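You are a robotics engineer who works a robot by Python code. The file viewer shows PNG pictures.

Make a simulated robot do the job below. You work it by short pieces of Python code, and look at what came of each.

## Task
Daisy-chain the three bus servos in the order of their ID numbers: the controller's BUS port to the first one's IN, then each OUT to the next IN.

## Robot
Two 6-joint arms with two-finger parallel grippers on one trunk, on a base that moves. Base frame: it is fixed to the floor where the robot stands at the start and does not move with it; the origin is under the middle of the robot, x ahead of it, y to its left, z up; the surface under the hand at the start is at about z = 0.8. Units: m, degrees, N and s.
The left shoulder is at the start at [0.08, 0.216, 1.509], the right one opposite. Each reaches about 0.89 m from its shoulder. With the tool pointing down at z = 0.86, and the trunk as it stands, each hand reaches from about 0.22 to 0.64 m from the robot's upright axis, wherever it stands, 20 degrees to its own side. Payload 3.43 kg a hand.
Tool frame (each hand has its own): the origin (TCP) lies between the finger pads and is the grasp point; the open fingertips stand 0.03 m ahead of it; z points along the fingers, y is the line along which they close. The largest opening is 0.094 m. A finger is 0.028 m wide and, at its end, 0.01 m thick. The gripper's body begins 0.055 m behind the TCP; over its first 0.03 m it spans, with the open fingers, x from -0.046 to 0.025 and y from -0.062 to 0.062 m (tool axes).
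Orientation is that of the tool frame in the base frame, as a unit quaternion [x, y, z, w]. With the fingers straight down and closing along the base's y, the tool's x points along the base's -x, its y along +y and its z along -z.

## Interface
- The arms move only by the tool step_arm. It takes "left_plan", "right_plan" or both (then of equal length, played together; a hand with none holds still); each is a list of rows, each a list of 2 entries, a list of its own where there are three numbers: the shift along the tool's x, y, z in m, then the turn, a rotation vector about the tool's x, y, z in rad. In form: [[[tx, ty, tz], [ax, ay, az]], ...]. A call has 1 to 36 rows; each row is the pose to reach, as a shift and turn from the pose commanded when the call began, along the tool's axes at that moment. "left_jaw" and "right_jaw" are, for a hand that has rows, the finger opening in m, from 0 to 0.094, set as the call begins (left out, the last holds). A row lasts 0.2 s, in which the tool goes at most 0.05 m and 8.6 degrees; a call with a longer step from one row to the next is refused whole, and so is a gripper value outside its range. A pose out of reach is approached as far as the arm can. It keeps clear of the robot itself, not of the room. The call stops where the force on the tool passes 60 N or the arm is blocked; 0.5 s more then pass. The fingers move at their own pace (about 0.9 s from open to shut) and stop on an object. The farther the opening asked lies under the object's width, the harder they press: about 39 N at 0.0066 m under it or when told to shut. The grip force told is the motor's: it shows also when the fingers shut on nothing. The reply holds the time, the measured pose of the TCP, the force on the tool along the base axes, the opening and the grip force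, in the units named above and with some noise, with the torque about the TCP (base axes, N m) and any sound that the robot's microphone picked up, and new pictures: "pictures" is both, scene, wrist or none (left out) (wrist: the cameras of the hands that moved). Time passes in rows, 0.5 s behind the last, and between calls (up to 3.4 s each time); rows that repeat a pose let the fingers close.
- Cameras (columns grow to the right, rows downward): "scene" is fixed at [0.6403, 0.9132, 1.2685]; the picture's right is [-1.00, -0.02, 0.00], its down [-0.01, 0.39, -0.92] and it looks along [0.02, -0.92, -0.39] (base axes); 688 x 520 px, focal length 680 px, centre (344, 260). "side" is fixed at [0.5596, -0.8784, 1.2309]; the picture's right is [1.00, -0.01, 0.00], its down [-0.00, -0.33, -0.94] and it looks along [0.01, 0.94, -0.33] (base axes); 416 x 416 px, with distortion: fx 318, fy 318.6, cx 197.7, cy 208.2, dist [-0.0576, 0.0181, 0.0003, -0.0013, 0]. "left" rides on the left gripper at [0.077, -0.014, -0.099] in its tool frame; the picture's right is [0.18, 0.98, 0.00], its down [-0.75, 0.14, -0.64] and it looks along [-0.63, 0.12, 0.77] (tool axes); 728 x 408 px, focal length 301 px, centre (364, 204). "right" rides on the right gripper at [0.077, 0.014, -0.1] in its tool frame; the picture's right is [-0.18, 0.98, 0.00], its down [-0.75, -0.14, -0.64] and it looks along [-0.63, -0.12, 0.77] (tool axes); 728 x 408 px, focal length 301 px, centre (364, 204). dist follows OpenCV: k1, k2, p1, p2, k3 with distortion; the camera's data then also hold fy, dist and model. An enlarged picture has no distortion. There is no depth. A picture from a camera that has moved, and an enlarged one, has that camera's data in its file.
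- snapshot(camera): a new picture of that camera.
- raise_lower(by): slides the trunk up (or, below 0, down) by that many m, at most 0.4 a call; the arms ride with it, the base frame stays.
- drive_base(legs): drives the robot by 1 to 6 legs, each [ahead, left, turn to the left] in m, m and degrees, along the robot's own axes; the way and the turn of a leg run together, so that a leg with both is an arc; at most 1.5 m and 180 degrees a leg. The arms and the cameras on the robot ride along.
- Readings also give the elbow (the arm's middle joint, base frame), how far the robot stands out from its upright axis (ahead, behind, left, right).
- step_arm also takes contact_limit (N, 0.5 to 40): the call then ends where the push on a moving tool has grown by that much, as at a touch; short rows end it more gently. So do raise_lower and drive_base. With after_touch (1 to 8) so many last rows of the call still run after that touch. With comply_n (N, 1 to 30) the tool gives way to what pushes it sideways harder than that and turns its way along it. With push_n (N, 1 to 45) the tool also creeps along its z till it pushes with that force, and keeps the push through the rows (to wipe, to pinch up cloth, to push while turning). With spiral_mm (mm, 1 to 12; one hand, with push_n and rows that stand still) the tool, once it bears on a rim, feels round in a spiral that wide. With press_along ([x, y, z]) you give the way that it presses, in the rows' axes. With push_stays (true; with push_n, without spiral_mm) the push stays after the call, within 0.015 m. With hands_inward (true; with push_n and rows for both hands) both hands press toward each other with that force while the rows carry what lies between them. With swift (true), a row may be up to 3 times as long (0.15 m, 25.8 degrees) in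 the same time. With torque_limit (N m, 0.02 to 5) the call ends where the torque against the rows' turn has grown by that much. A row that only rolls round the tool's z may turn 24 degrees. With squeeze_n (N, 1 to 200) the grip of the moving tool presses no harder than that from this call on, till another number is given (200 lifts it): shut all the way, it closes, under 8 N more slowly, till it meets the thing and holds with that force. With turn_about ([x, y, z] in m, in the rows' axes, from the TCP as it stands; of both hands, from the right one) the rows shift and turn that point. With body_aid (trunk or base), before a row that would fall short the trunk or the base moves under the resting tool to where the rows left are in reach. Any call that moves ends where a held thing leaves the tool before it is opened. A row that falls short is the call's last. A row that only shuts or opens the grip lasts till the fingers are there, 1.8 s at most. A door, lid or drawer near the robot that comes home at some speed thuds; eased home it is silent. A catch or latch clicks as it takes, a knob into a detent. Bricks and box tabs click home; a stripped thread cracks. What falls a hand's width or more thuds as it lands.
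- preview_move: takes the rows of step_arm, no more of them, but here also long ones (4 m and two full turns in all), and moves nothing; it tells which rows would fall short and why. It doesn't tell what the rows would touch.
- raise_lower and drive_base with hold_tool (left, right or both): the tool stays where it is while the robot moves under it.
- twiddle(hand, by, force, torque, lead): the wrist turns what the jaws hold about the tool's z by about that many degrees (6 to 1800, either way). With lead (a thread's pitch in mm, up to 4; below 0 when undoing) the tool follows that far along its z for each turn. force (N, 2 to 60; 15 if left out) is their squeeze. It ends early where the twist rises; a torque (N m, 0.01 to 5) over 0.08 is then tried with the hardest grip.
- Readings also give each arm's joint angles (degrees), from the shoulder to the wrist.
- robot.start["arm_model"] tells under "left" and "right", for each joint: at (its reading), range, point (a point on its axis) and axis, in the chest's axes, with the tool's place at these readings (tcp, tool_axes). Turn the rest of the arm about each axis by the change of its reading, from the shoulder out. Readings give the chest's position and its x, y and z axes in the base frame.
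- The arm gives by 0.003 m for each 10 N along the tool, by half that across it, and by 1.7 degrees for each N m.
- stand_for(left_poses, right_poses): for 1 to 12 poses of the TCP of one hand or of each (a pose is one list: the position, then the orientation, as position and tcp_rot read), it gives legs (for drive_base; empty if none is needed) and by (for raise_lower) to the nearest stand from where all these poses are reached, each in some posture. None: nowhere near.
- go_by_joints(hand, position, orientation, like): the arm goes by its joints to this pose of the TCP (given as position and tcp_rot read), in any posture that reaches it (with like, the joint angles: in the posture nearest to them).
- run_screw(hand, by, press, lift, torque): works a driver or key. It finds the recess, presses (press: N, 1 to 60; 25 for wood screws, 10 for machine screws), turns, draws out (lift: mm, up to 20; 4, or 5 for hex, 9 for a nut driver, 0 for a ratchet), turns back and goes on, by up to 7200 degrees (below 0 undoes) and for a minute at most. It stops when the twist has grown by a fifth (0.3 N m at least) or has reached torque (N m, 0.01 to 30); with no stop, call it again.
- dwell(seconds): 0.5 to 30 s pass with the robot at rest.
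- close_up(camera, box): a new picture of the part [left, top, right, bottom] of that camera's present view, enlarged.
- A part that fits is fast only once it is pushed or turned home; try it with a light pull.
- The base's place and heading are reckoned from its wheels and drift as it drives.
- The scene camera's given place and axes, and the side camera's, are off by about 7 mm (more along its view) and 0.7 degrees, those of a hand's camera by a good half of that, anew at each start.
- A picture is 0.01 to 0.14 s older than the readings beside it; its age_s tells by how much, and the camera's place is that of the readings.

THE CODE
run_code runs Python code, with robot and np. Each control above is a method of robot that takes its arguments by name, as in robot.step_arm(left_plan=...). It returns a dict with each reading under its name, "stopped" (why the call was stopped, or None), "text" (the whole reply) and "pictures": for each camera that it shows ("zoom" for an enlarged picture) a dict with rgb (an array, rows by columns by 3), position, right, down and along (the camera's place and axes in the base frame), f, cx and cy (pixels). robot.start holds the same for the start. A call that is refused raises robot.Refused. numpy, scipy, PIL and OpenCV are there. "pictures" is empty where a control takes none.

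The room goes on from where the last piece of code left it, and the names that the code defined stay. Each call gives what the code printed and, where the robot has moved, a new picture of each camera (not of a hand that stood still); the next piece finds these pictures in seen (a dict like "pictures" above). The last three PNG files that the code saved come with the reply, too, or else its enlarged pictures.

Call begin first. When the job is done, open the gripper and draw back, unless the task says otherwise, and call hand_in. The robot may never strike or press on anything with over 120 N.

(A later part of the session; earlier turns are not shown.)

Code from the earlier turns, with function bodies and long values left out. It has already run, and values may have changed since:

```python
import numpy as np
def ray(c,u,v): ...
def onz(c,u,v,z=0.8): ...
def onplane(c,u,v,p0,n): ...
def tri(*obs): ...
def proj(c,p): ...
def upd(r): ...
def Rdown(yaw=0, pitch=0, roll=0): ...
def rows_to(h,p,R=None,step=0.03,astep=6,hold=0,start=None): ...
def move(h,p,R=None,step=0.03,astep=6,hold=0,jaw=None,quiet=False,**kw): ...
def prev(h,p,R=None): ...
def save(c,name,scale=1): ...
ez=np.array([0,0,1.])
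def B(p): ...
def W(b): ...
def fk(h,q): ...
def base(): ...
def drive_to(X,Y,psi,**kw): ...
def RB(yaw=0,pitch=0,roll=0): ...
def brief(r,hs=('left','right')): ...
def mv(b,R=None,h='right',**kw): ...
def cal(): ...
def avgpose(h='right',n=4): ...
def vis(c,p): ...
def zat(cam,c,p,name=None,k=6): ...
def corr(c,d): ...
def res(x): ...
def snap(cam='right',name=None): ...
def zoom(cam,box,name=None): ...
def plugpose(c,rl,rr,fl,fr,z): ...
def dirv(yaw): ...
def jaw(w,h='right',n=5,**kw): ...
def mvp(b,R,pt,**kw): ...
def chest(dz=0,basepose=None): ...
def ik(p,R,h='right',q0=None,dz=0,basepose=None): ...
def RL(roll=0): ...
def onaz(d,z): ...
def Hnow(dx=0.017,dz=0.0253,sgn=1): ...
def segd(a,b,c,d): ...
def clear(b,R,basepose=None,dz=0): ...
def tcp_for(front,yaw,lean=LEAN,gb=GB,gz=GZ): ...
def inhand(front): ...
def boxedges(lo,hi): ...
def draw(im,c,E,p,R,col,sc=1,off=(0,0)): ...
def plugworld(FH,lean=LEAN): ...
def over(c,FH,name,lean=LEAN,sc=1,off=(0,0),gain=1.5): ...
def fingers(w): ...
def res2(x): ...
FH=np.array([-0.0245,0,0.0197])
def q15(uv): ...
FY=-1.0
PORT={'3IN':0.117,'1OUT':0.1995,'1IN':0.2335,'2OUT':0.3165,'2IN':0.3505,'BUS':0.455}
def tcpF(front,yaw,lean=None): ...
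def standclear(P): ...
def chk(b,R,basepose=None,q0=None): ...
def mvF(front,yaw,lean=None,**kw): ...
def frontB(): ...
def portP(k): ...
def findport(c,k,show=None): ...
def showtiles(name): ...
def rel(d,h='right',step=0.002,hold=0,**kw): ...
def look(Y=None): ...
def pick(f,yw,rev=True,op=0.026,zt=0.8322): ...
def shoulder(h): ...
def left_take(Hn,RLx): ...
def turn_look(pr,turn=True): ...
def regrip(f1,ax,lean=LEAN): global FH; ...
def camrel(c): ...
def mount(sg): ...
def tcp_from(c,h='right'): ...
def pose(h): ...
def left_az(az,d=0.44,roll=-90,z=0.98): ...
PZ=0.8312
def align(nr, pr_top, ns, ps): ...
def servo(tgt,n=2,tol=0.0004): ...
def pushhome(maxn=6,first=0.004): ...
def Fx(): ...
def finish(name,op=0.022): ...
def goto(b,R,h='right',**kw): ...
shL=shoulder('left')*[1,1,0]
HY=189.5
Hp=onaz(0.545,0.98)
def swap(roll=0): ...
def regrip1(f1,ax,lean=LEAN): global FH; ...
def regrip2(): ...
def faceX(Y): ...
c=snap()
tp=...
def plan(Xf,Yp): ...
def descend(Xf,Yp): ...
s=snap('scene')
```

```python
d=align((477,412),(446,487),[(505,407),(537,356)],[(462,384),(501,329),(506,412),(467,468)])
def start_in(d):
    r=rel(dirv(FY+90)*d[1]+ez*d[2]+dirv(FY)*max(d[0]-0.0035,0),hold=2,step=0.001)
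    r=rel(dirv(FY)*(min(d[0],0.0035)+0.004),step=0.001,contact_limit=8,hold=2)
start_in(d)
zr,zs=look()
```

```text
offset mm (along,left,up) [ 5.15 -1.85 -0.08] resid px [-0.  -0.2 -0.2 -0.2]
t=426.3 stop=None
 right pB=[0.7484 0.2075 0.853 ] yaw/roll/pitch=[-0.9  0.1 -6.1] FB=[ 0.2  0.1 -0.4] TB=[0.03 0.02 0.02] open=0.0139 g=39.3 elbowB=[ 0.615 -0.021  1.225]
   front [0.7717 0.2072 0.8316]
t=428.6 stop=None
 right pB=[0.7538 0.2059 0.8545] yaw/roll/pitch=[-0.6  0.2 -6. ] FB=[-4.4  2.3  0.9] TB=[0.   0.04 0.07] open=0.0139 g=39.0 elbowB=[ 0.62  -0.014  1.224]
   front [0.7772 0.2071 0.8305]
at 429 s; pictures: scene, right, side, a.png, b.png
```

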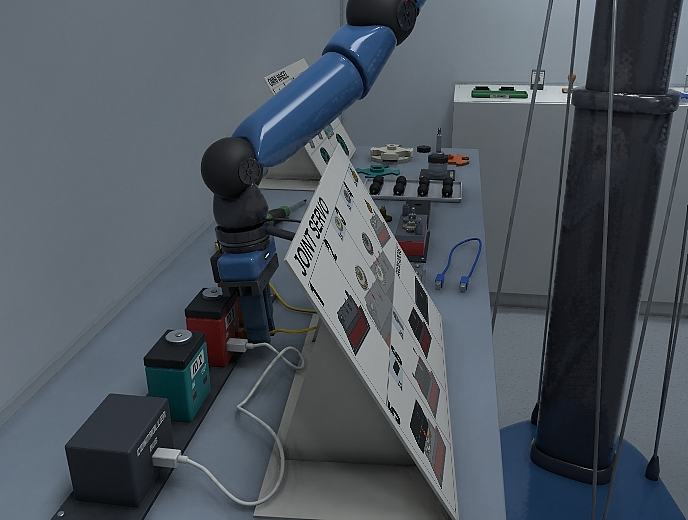

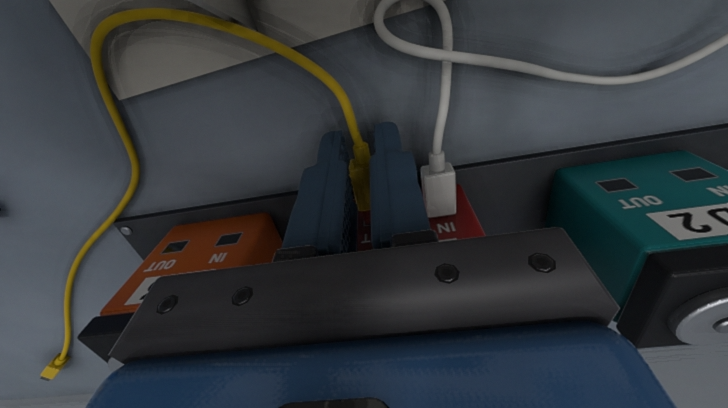

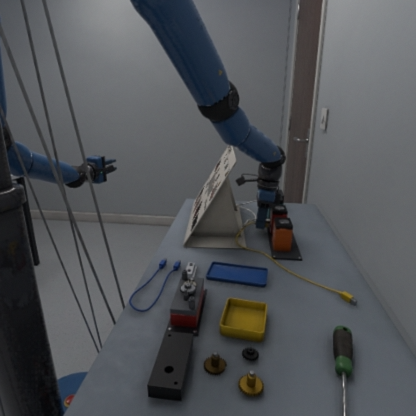

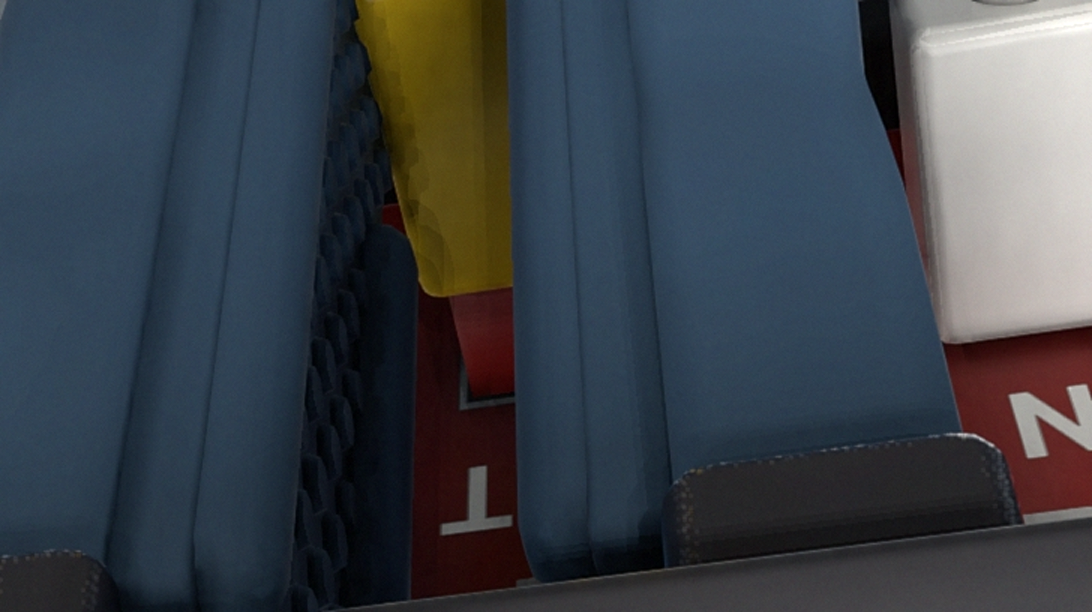

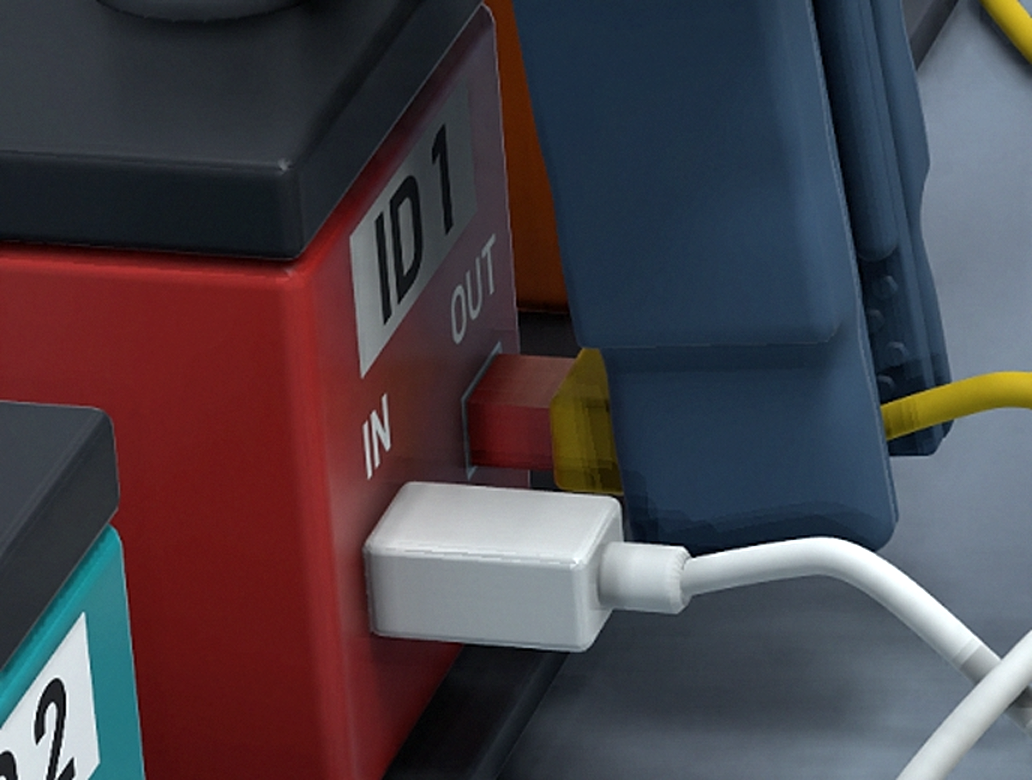

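```python
r=pushhome()
zr,zs=look()
```

```text
t=430.2 stop=None
 right pB=[0.7585 0.2055 0.8534] yaw/roll/pitch=[-0.7  0.2 -6.2] FB=[-4.9  1.8  1.1] TB=[0.06 0.1  0.05] open=0.0139 g=38.8 elbowB=[ 0.623 -0.012  1.231]
   front [0.7809 0.2059 0.8303]
t=431.4 stop=None
 right pB=[0.7581 0.2051 0.8555] yaw/roll/pitch=[-0.9  0.1 -6.3] FB=[-8.1  1.7  1.3] TB=[0.03 0.09 0.04] open=0.0139 g=39.3 elbowB=[ 0.624 -0.008  1.238]
   front [0.7822 0.206  0.831 ]
t=432.6 stop=None
 right pB=[0.7592 0.2072 0.8547] yaw/roll/pitch=[-0.9  0.1 -6.4] FB=[-10.9   1.7   3.2] TB=[0.03 0.13 0.08] open=0.0139 g=39.1 elbowB=[ 0.628 -0.007  1.242]
   front [0.7821 0.2052 0.8304]
t=433.8 stop=None
 right pB=[0.7635 0.2054 0.8533] yaw/roll/pitch=[-0.9  0.1 -6.4] FB=[-8.1  1.1  1.4] TB=[0.03 0.13 0.05] open=0.0139 g=39.3 elbowB=[ 0.633 -0.005  1.241]
 ! heard: snap
   front [0.7854 0.2064 0.8307]
at 434 s; pictures: scene, right, side, a.png, b.png
```

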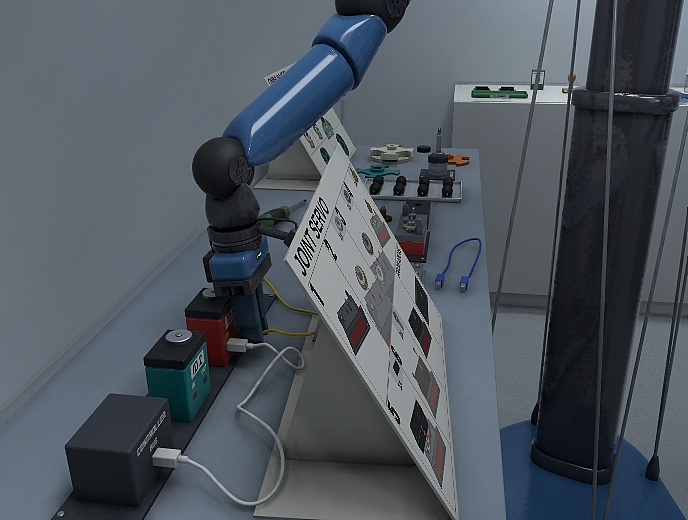

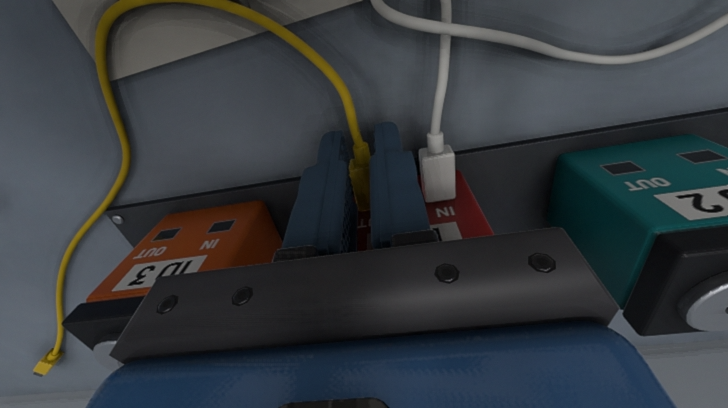

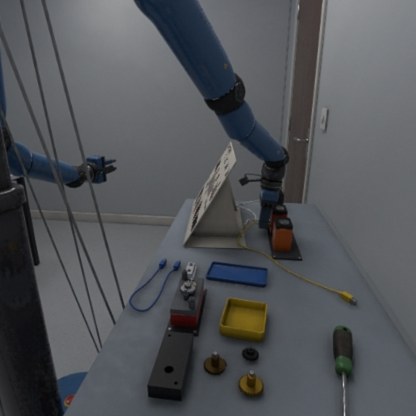

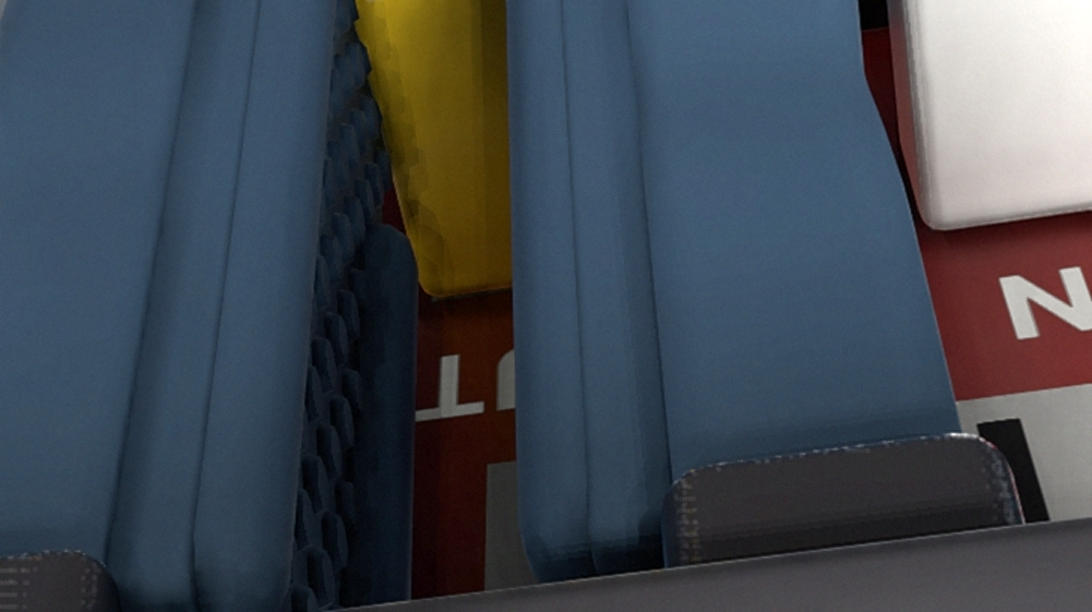

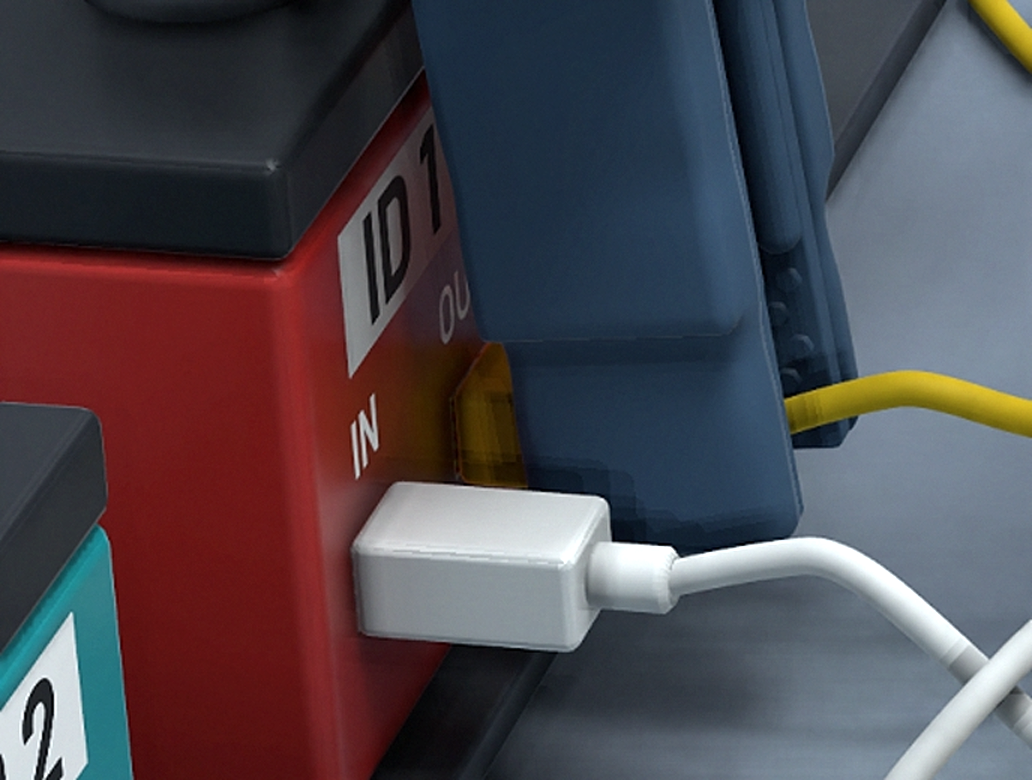

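```python
finish('1OUT',op=0.02)
s=snap('scene'); zs=zat('scene',s,W([0.768,0.25,0.835]),'a.png',k=6)
r=drive_to(0.248,-0.318,68); brief(r,('right',))
r=mv([0.83,-0.06,0.97],RB(30,0),step=0.025)
r=mv([0.91,-0.125,0.89],RB(110,0),astep=8,jaw=0.03,hold=2)
c=snap(); z=zat('right',c,W([0.93,-0.14,0.808]),'b.png',k=3)
```

```text
t=435.0 stop=None
 right pB=[0.7642 0.2077 0.8541] yaw/roll/pitch=[-0.8 -0.1 -6.7] FB=[-12.9   1.4   2.4] TB=[0.04 0.18 0.04] open=0.0139 g=39.2 elbowB=[ 0.636 -0.001  1.249]
   front [0.7861 0.2054 0.8295]
t=436.5 stop=None
 right pB=[0.7641 0.2078 0.854 ] yaw/roll/pitch=[-0.8  0.1 -6.4] FB=[-3.6 -0.4  0.5] TB=[0.01 0.15 0.  ] open=0.0139 g=39.1 elbowB=[ 0.632 -0.006  1.241]
   front [0.7875 0.2055 0.8316]
t=437.6 stop=None
 right pB=[0.764  0.2078 0.8539] yaw/roll/pitch=[-0.8  0.2 -6.2] FB=[-3.  -0.6 -0.4] TB=[ 0.01  0.08 -0.01] open=0.0139 g=38.6 elbowB=[ 0.632 -0.006  1.241]
   front [0.7868 0.2057 0.8322]
t=438.7 stop=None
 right pB=[0.7639 0.2079 0.8537] yaw/roll/pitch=[-1.  -0.  -5.9] FB=[ 1.5 -2.3  0.8] TB=[-0.06 -0.08 -0.03] open=0.0139 g=39.3 elbowB=[ 0.63  -0.009  1.242]
   front [0.7872 0.2059 0.831 ]
t=439.8 stop=None
 right pB=[0.7639 0.2078 0.8538] yaw/roll/pitch=[-0.9  0.1 -5.9] FB=[ 4.9 -0.5 -0.2] TB=[-0.02 -0.    0.02] open=0.0139 g=39.3 elbowB=[ 0.626 -0.007  1.238]
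   front [0.7868 0.2069 0.8317]
pull 4.9 N, moved 0.0007
t=440.9 stop=None
 right pB=[0.7639 0.2079 0.8537] yaw/roll/pitch=[-1.  -0.  -5.9] FB=[ 1.6 -3.   1.5] TB=[-0.09 -0.07 -0.07] open=0.0139 g=39.3 elbowB=[ 0.63  -0.005  1.239]
   front [0.7872 0.2058 0.831 ]
t=442.1 stop=None
 right pB=[0.7647 0.2075 0.8553] yaw/roll/pitch=[-1.  -0.  -5.9] FB=[-0.3 -0.  -0.3] TB=[-0.    0.02 -0.02] open=0.0199 g=0.0 elbowB=[ 0.629 -0.008  1.237]
t=443.7 stop=None
 right pB=[0.7606 0.2063 0.8766] yaw/roll/pitch=[-0.9  0.2 -7.8] FB=[-0.5  0.5  0.2] TB=[-0.04 -0.01  0.01] open=0.0199 g=0.1 elbowB=[ 0.619 -0.025  1.217]
t=445.3 stop=None
 right pB=[0.7589 0.205  0.918 ] yaw/roll/pitch=[ -0.8   0.3 -12.1] FB=[0.1 0.2 0. ] TB=[0. 0. 0.] open=0.0199 g=0.1 elbowB=[ 0.612 -0.039  1.211]
t=447.0 stop=None
 right pB=[0.7753 0.2052 0.9795] yaw/roll/pitch=[-0.9 -0.2 -8.4] FB=[0.3 0.3 0.7] TB=[0.02 0.   0.  ] open=0.0199 g=0.1 elbowB=[ 0.61  -0.045  1.205]
drive None (array([ 0.2499, -0.3182]), np.float64(68.6))
t=448.9 stop=None
 right pB=[0.773  0.0863 0.9795] yaw/roll/pitch=[-1.  -0.1 -8.5] FB=[ 0.4  0.4 -0.2] TB=[ 0.02 -0.01  0.  ] open=0.0199 g=0.1 elbowB=[ 0.606 -0.165  1.205]
t=450.7 stop=None
 right pB=[ 0.8271 -0.0585  0.9707] yaw/roll/pitch=[30.3  0.  -0.1] FB=[-0.3 -0.7 -0.8] TB=[ 0.03 -0.01  0.  ] open=0.0199 g=0.0 elbowB=[ 0.574 -0.251  1.163]
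t=453.8 stop=None
 right pB=[ 0.9112 -0.1267  0.889 ] yaw/roll/pitch=[109.5  -0.1   0.1] FB=[ 0.3 -0.1  0.1] TB=[-0.01 -0.01  0.  ] open=0.0299 g=0.0 elbowB=[ 0.631 -0.255  1.184]
at 454 s; pictures: scene, right, left, side, a.png, b.png
```

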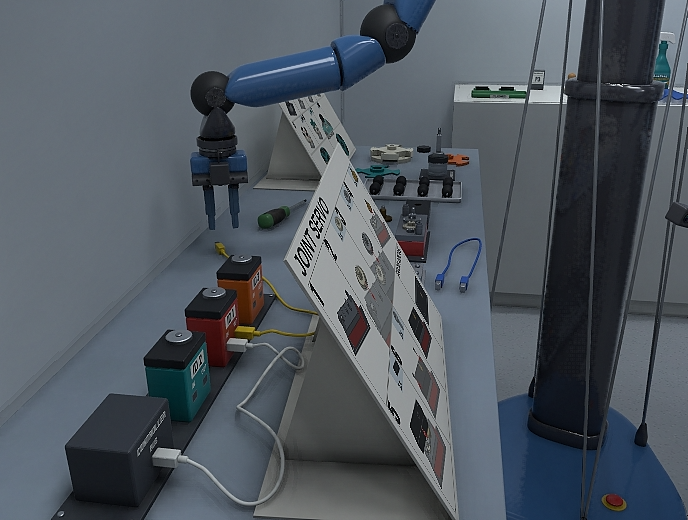

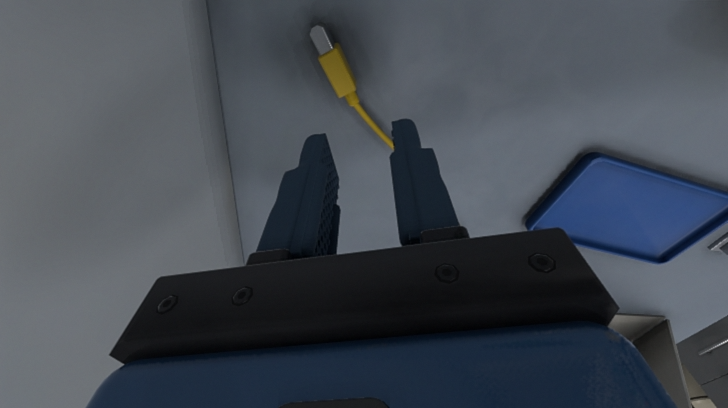

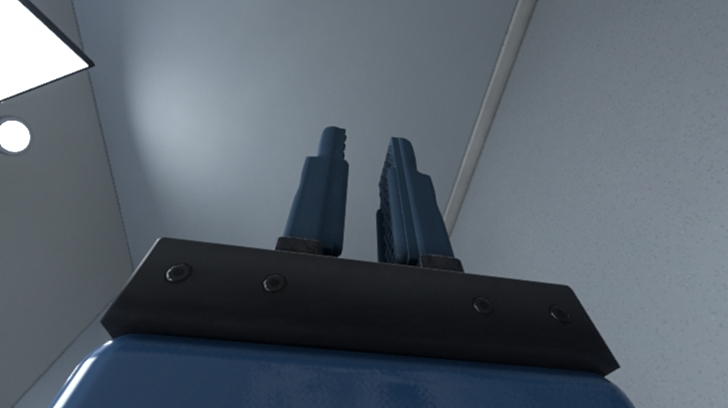

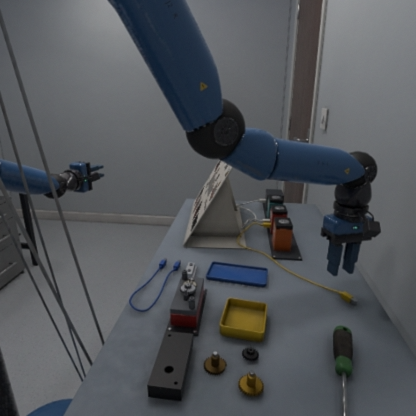

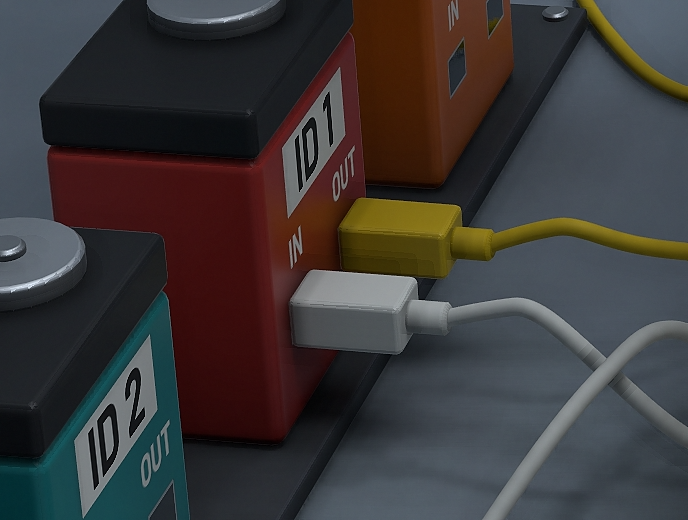

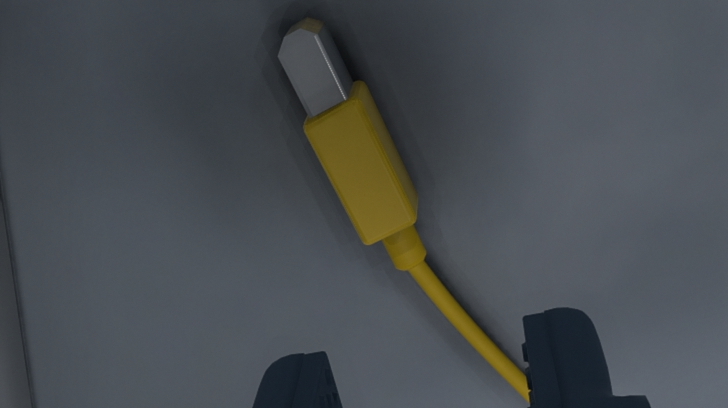

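```python
print('wall',B(onz(c,207,0,0.8)),B(onz(c,243,265,0.8)))
f,yw=plugpose(z,(366,246),(413,223),(302,123),(355,97),0.8142)
g=f-dirv(yw)*0.017; print('cam',B(W([g[0],g[1],0.832])+RB(yw+180).apply([0.088,0.014,-0.112])))
r=upd(robot.raise_lower(by=-0.035,hold_tool='right'))
zt=pick(f,yw,op=0.026); dzp=zt-0.807
c=snap(); zat('right',c,pose('right')[0]+[0,0,-0.02],'a.png',k=3)
r=mv([0.83,-0.13,0.92],RB(85),step=0.015)
r=upd(robot.raise_lower(by=0.035,hold_tool='right')); print(r['trunk travel left (down, up)'])
```

```text
wall [ 1.0023 -0.17    0.8   ] [1.0075 0.0525 0.8   ]
front [ 0.9375 -0.1575  0.8142] len 0.0244 w 0.0103 0.0107 yaw -57.1
cam [ 0.9643 -0.2247  0.944 ]
t=456.3 stop=None
 right pB=[ 0.9279 -0.1424  0.8499] yaw/roll/pitch=[123.2  -0.3  -0.1] FB=[-0.5 -0.6  0.9] TB=[ 0.02  0.02 -0.01] open=0.0257 g=0.0 elbowB=[ 0.645 -0.257  1.153]
t=457.9 stop=None
 right pB=[ 0.9276 -0.1435  0.8339] yaw/roll/pitch=[123.2   0.4   0. ] FB=[ 0.3 -0.4 -0.9] TB=[-0.01 -0.    0.01] open=0.0257 g=0.1 elbowB=[ 0.653 -0.253  1.16 ]
t=459.9 stop=None
 right pB=[ 0.928  -0.1432  0.8337] yaw/roll/pitch=[123.2   0.4   0. ] FB=[0.  0.  0.4] TB=[ 0.04 -0.   -0.03] open=0.0109 g=27.4 elbowB=[ 0.658 -0.255  1.162]
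t=461.1 stop=None
 right pB=[ 0.927  -0.1442  0.8686] yaw/roll/pitch=[122.5  -0.3   0. ] FB=[-0.7 -0.2  0.5] TB=[-0.01 -0.02  0.02] open=0.0109 g=27.0 elbowB=[ 0.636 -0.262  1.151]
t=463.2 stop=None
 right pB=[ 0.8286 -0.1284  0.9194] yaw/roll/pitch=[84.9 -0.1 -0.4] FB=[-0.2  0.2 -0.6] TB=[ 0.01 -0.01 -0.01] open=0.0109 g=27.6 elbowB=[ 0.552 -0.284  1.117]
[-0.837, 0.003]
at 464 s; pictures: scene, right, side, a.png
```

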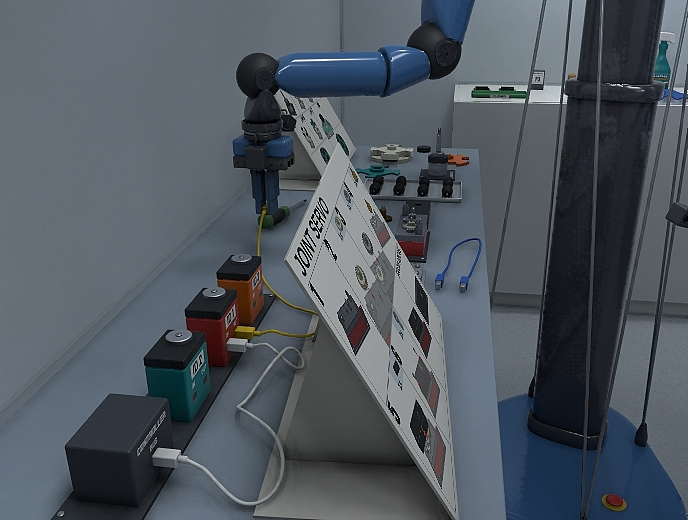

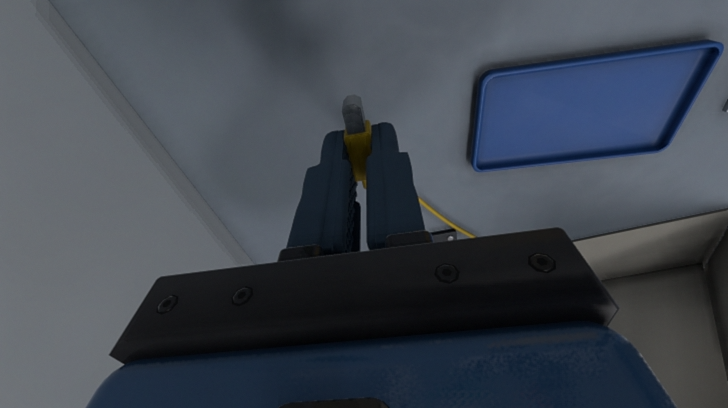

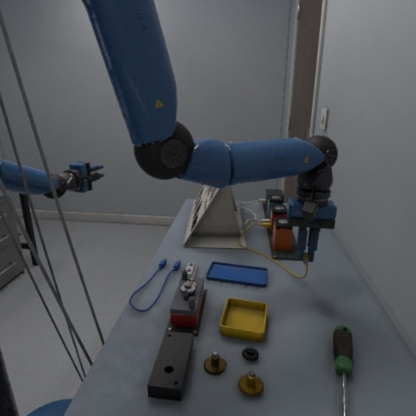

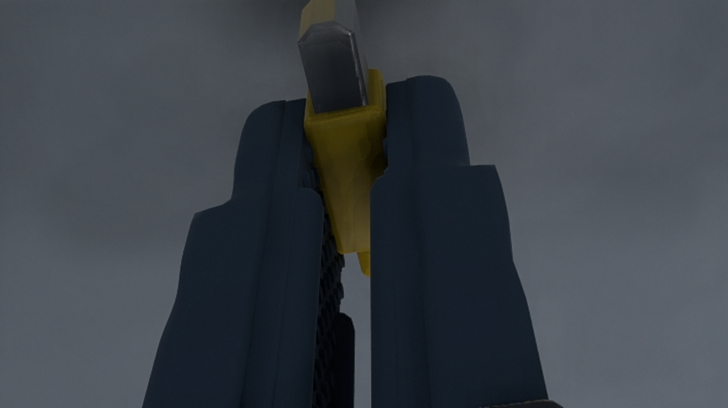

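```python
def present(dzp,RLroll=0):
    global shL,Hp
    shL=shoulder('left')*[1,1,0]; Hp=onaz(0.545,0.98); print('H',Hp)
    r=left_az(HY-180,d=0.45,roll=RLroll)
    r=mv([0.72,-0.11,0.985],RB(40),step=0.015)
    r=goto(Hp-dirv(HY)*0.017+[0,0,dzp],RB(HY-180),step=0.015,astep=5)
    Hn=Hnow(0.017,dzp)
    r=goto(Hn+dirv(HY)*0.055,RL(RLroll),h='left',jaw=0.02,astep=8)
    r=mv(Hn+dirv(HY)*0.034,RL(RLroll),h='left',step=0.003,contact_limit=3,hold=1)
    c=snap(); zat('right',c,W(Hn),'b.png',k=3)
    s=snap('side'); zat('side',s,W(Hn),'c.png',k=6)
present(dzp)
```

```text
H [ 0.6137 -0.0768  0.98  ]
t=471.8 stop=None
 left pB=[ 0.5213 -0.093   0.981 ] yaw/roll/pitch=[ 9.8  0.2 89.7] FB=[ 0.1  0.3 -0.6] TB=[-0.01 -0.06 -0.01] open=0.0202 g=0.0 elbowB=[ 0.043 -0.17   1.144]
t=474.2 stop=None
 right pB=[ 0.7175 -0.1114  0.9859] yaw/roll/pitch=[40.2  0.1  0.1] FB=[-0.6 -0.3  0.3] TB=[ 0.01 -0.02 -0.02] open=0.0109 g=27.2 elbowB=[ 0.483 -0.321  1.143]
t=476.1 stop=None
 right pB=[ 0.6304 -0.0703  1.0054] yaw/roll/pitch=[ 9.3  0.  -0.5] FB=[ 0.1  0.3 -0.2] TB=[ 0.   -0.01 -0.04] open=0.0109 g=27.6 elbowB=[ 0.471 -0.34   1.142]
t=478.0 stop=None
 left pB=[ 0.561  -0.0839  0.9805] yaw/roll/pitch=[ 9.3  0.2 90.2] FB=[-0.  -1.3  0.7] TB=[ 0.01 -0.04  0.  ] open=0.0202 g=0.1 elbowB=[ 0.085 -0.163  1.141]
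t=480.0 stop=None
 left pB=[ 0.5802 -0.0786  0.9795] yaw/roll/pitch=[ 9.3  0.2 90.2] FB=[ 0.5 -0.1  0.3] TB=[ 0.01  0.   -0.04] open=0.0202 g=0.0 elbowB=[ 0.106 -0.159  1.143]
at 480 s; pictures: scene, right, left, side, b.png, c.png
```

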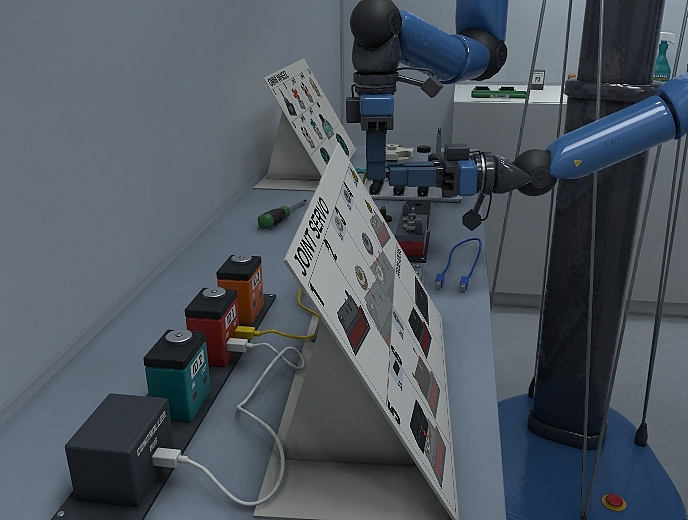

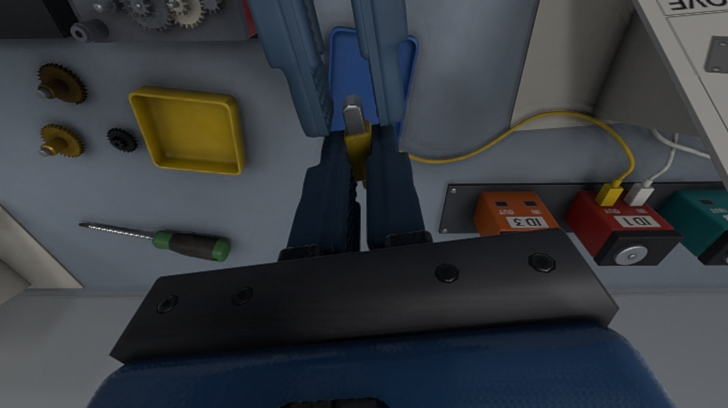

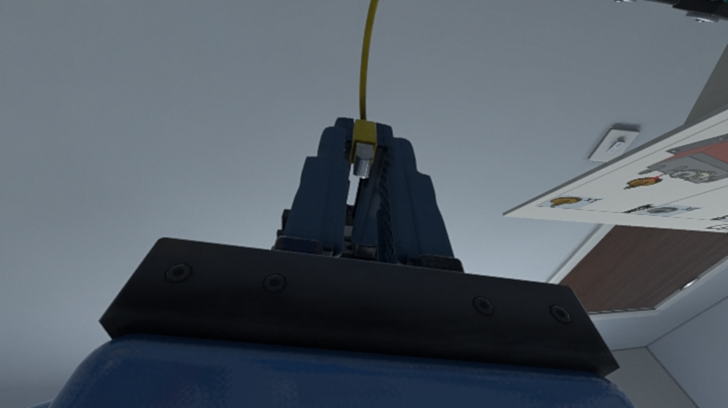

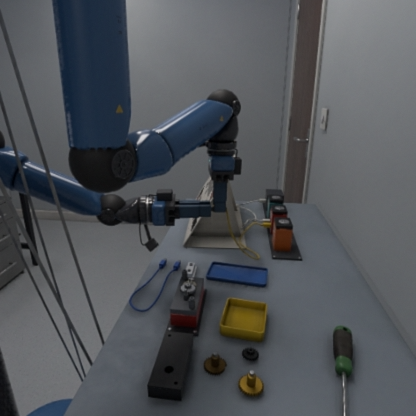

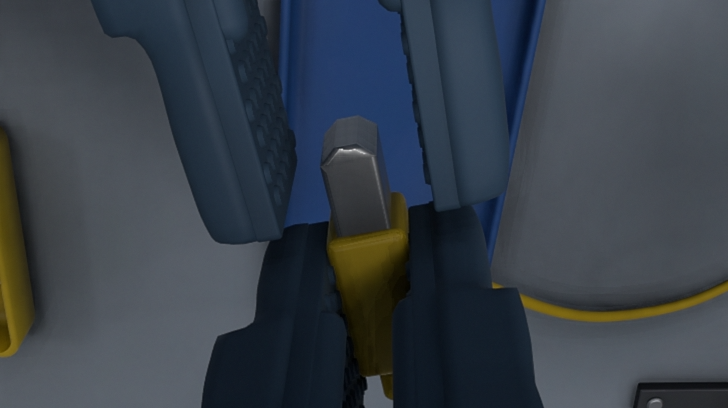

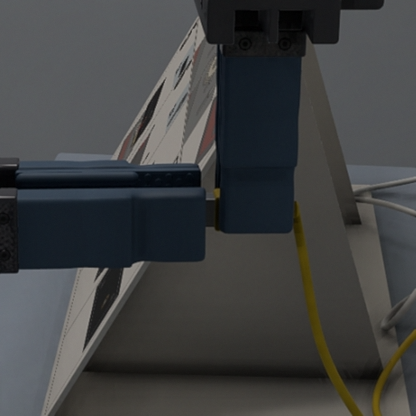

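```python
r=rel(-dirv(HY)*0.0015,h='left',hold=1)
pr=swap(90); z,ax=turn_look(pr)
```

```text
t=480.5 stop=None
 left pB=[ 0.5813 -0.0803  0.98  ] yaw/roll/pitch=[ 9.3  0.2 90.2] FB=[-0.2  1.3 -0.1] TB=[ 0.01  0.   -0.05] open=0.0202 g=0.1 elbowB=[ 0.109 -0.158  1.14 ]
   front [ 0.6554 -0.068   0.9863]
t=482.5 stop=None
 left pB=[ 0.5816 -0.0804  0.9797] yaw/roll/pitch=[ 9.5  0.2 90.2] FB=[-0.3 -1.   0.4] TB=[ 0.01 -0.03 -0.05] open=0.0071 g=29.2 elbowB=[ 0.109 -0.158  1.14 ]
t=482.5 stop=None
 right pB=[ 0.6307 -0.0701  1.0055] yaw/roll/pitch=[ 9.4  0.1 -0.5] FB=[ 1.3  1.7 -0.5] TB=[ 0.03  0.02 -0.01] open=0.0109 g=27.9 elbowB=[ 0.471 -0.34   1.142]
t=483.7 stop=None
 right pB=[ 0.6308 -0.0701  1.0052] yaw/roll/pitch=[ 9.4  0.1 -0.5] FB=[ 0.5 -1.1  0.2] TB=[-0.02  0.01 -0.02] open=0.0299 g=0.0 elbowB=[ 0.471 -0.34   1.142]
t=484.4 stop=None
 right pB=[ 0.63   -0.0712  1.0331] yaw/roll/pitch=[ 9.4  0.1 -0.5] FB=[-0.6  0.  -0.8] TB=[ 0.04 -0.    0.01] open=0.0299 g=0.1 elbowB=[ 0.473 -0.333  1.14 ]
t=487.1 stop=None
 left pB=[ 0.584  -0.0793  0.9808] yaw/roll/pitch=[-112.1   89.7  -31.5] FB=[-0.2 -0.4  0.6] TB=[ 0.    0.   -0.01] open=0.0071 g=29.3 elbowB=[ 0.11  -0.159  1.142]
t=489.8 stop=None
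 right pB=[ 0.6322 -0.0722  1.0366] yaw/roll/pitch=[99.4 -0.1  0.1] FB=[-0.2 -1.4  0. ] TB=[-0.01 -0.    0.04] open=0.0299 g=0.0 elbowB=[ 0.473 -0.333  1.14 ]
t=493.0 stop=None
 right pB=[ 0.634  -0.071   1.0376] yaw/roll/pitch=[-170.7   -0.     0.3] FB=[ 0.8 -0.4  0.4] TB=[ 0.02 -0.02  0.02] open=0.0299 g=0.1 elbowB=[ 0.476 -0.329  1.142]
left axis point [ 0.6148 -0.0742  0.9796]
at 493 s; pictures: scene, right, left, side, a.png
```

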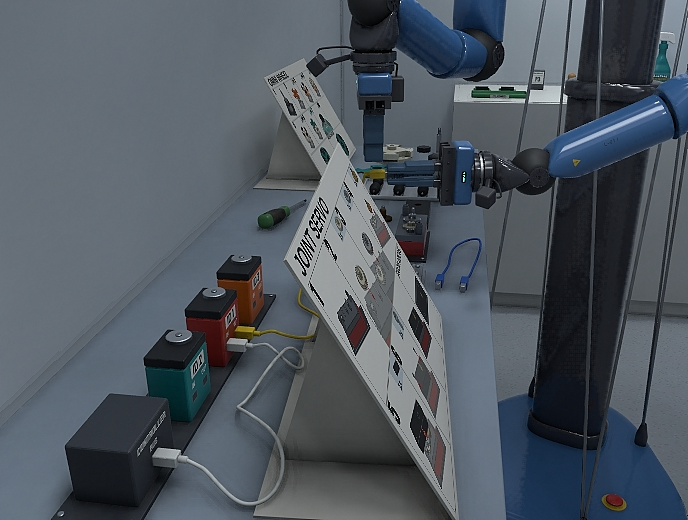

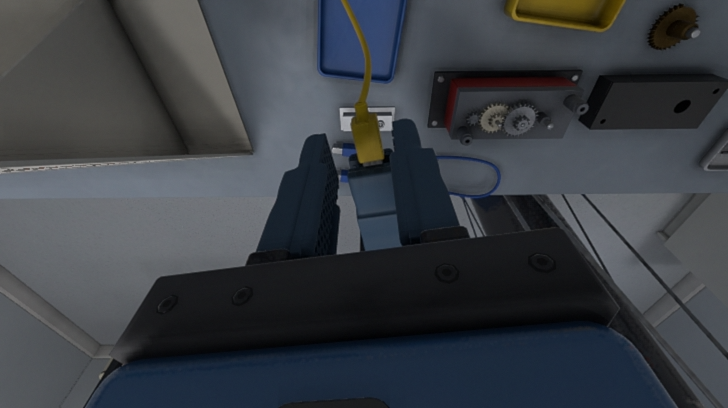

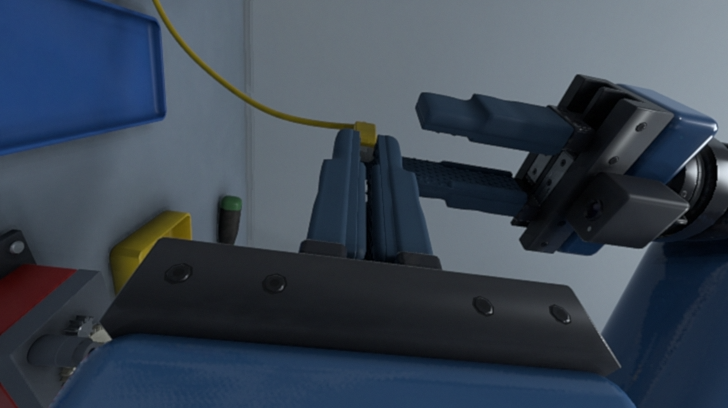

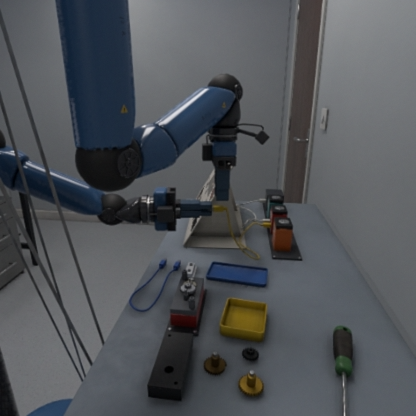

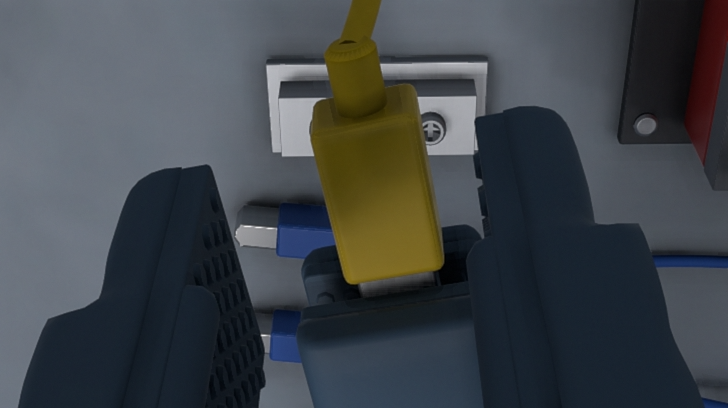

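```python
f1,y1=plugpose(z,(310,133),(419,114),(346,286),(445,268),ax[2]+0.0055)
regrip1(f1-dirv(HY)*0.001,ax)
```

```text
front [ 0.6175 -0.0765  0.9851] len 0.0245 w 0.0148 0.0148 yaw -170.8
t=494.1 stop=None
 right pB=[ 0.6376 -0.071   1.0203] yaw/roll/pitch=[-170.2    0.2   -6.3] FB=[0.7 0.  0.1] TB=[ 0.02 -0.01 -0.03] open=0.0261 g=0.0 elbowB=[ 0.465 -0.344  1.141]
t=495.7 stop=None
 right pB=[ 0.6341 -0.0724  1.0025] yaw/roll/pitch=[-170.6    0.1   -5.8] FB=[ 0.  -0.1  0. ] TB=[-0.02 -0.03 -0.02] open=0.0261 g=0.1 elbowB=[ 0.463 -0.35   1.145]
at 496 s; pictures: scene, right, side, a.png, b.png, c.png
```

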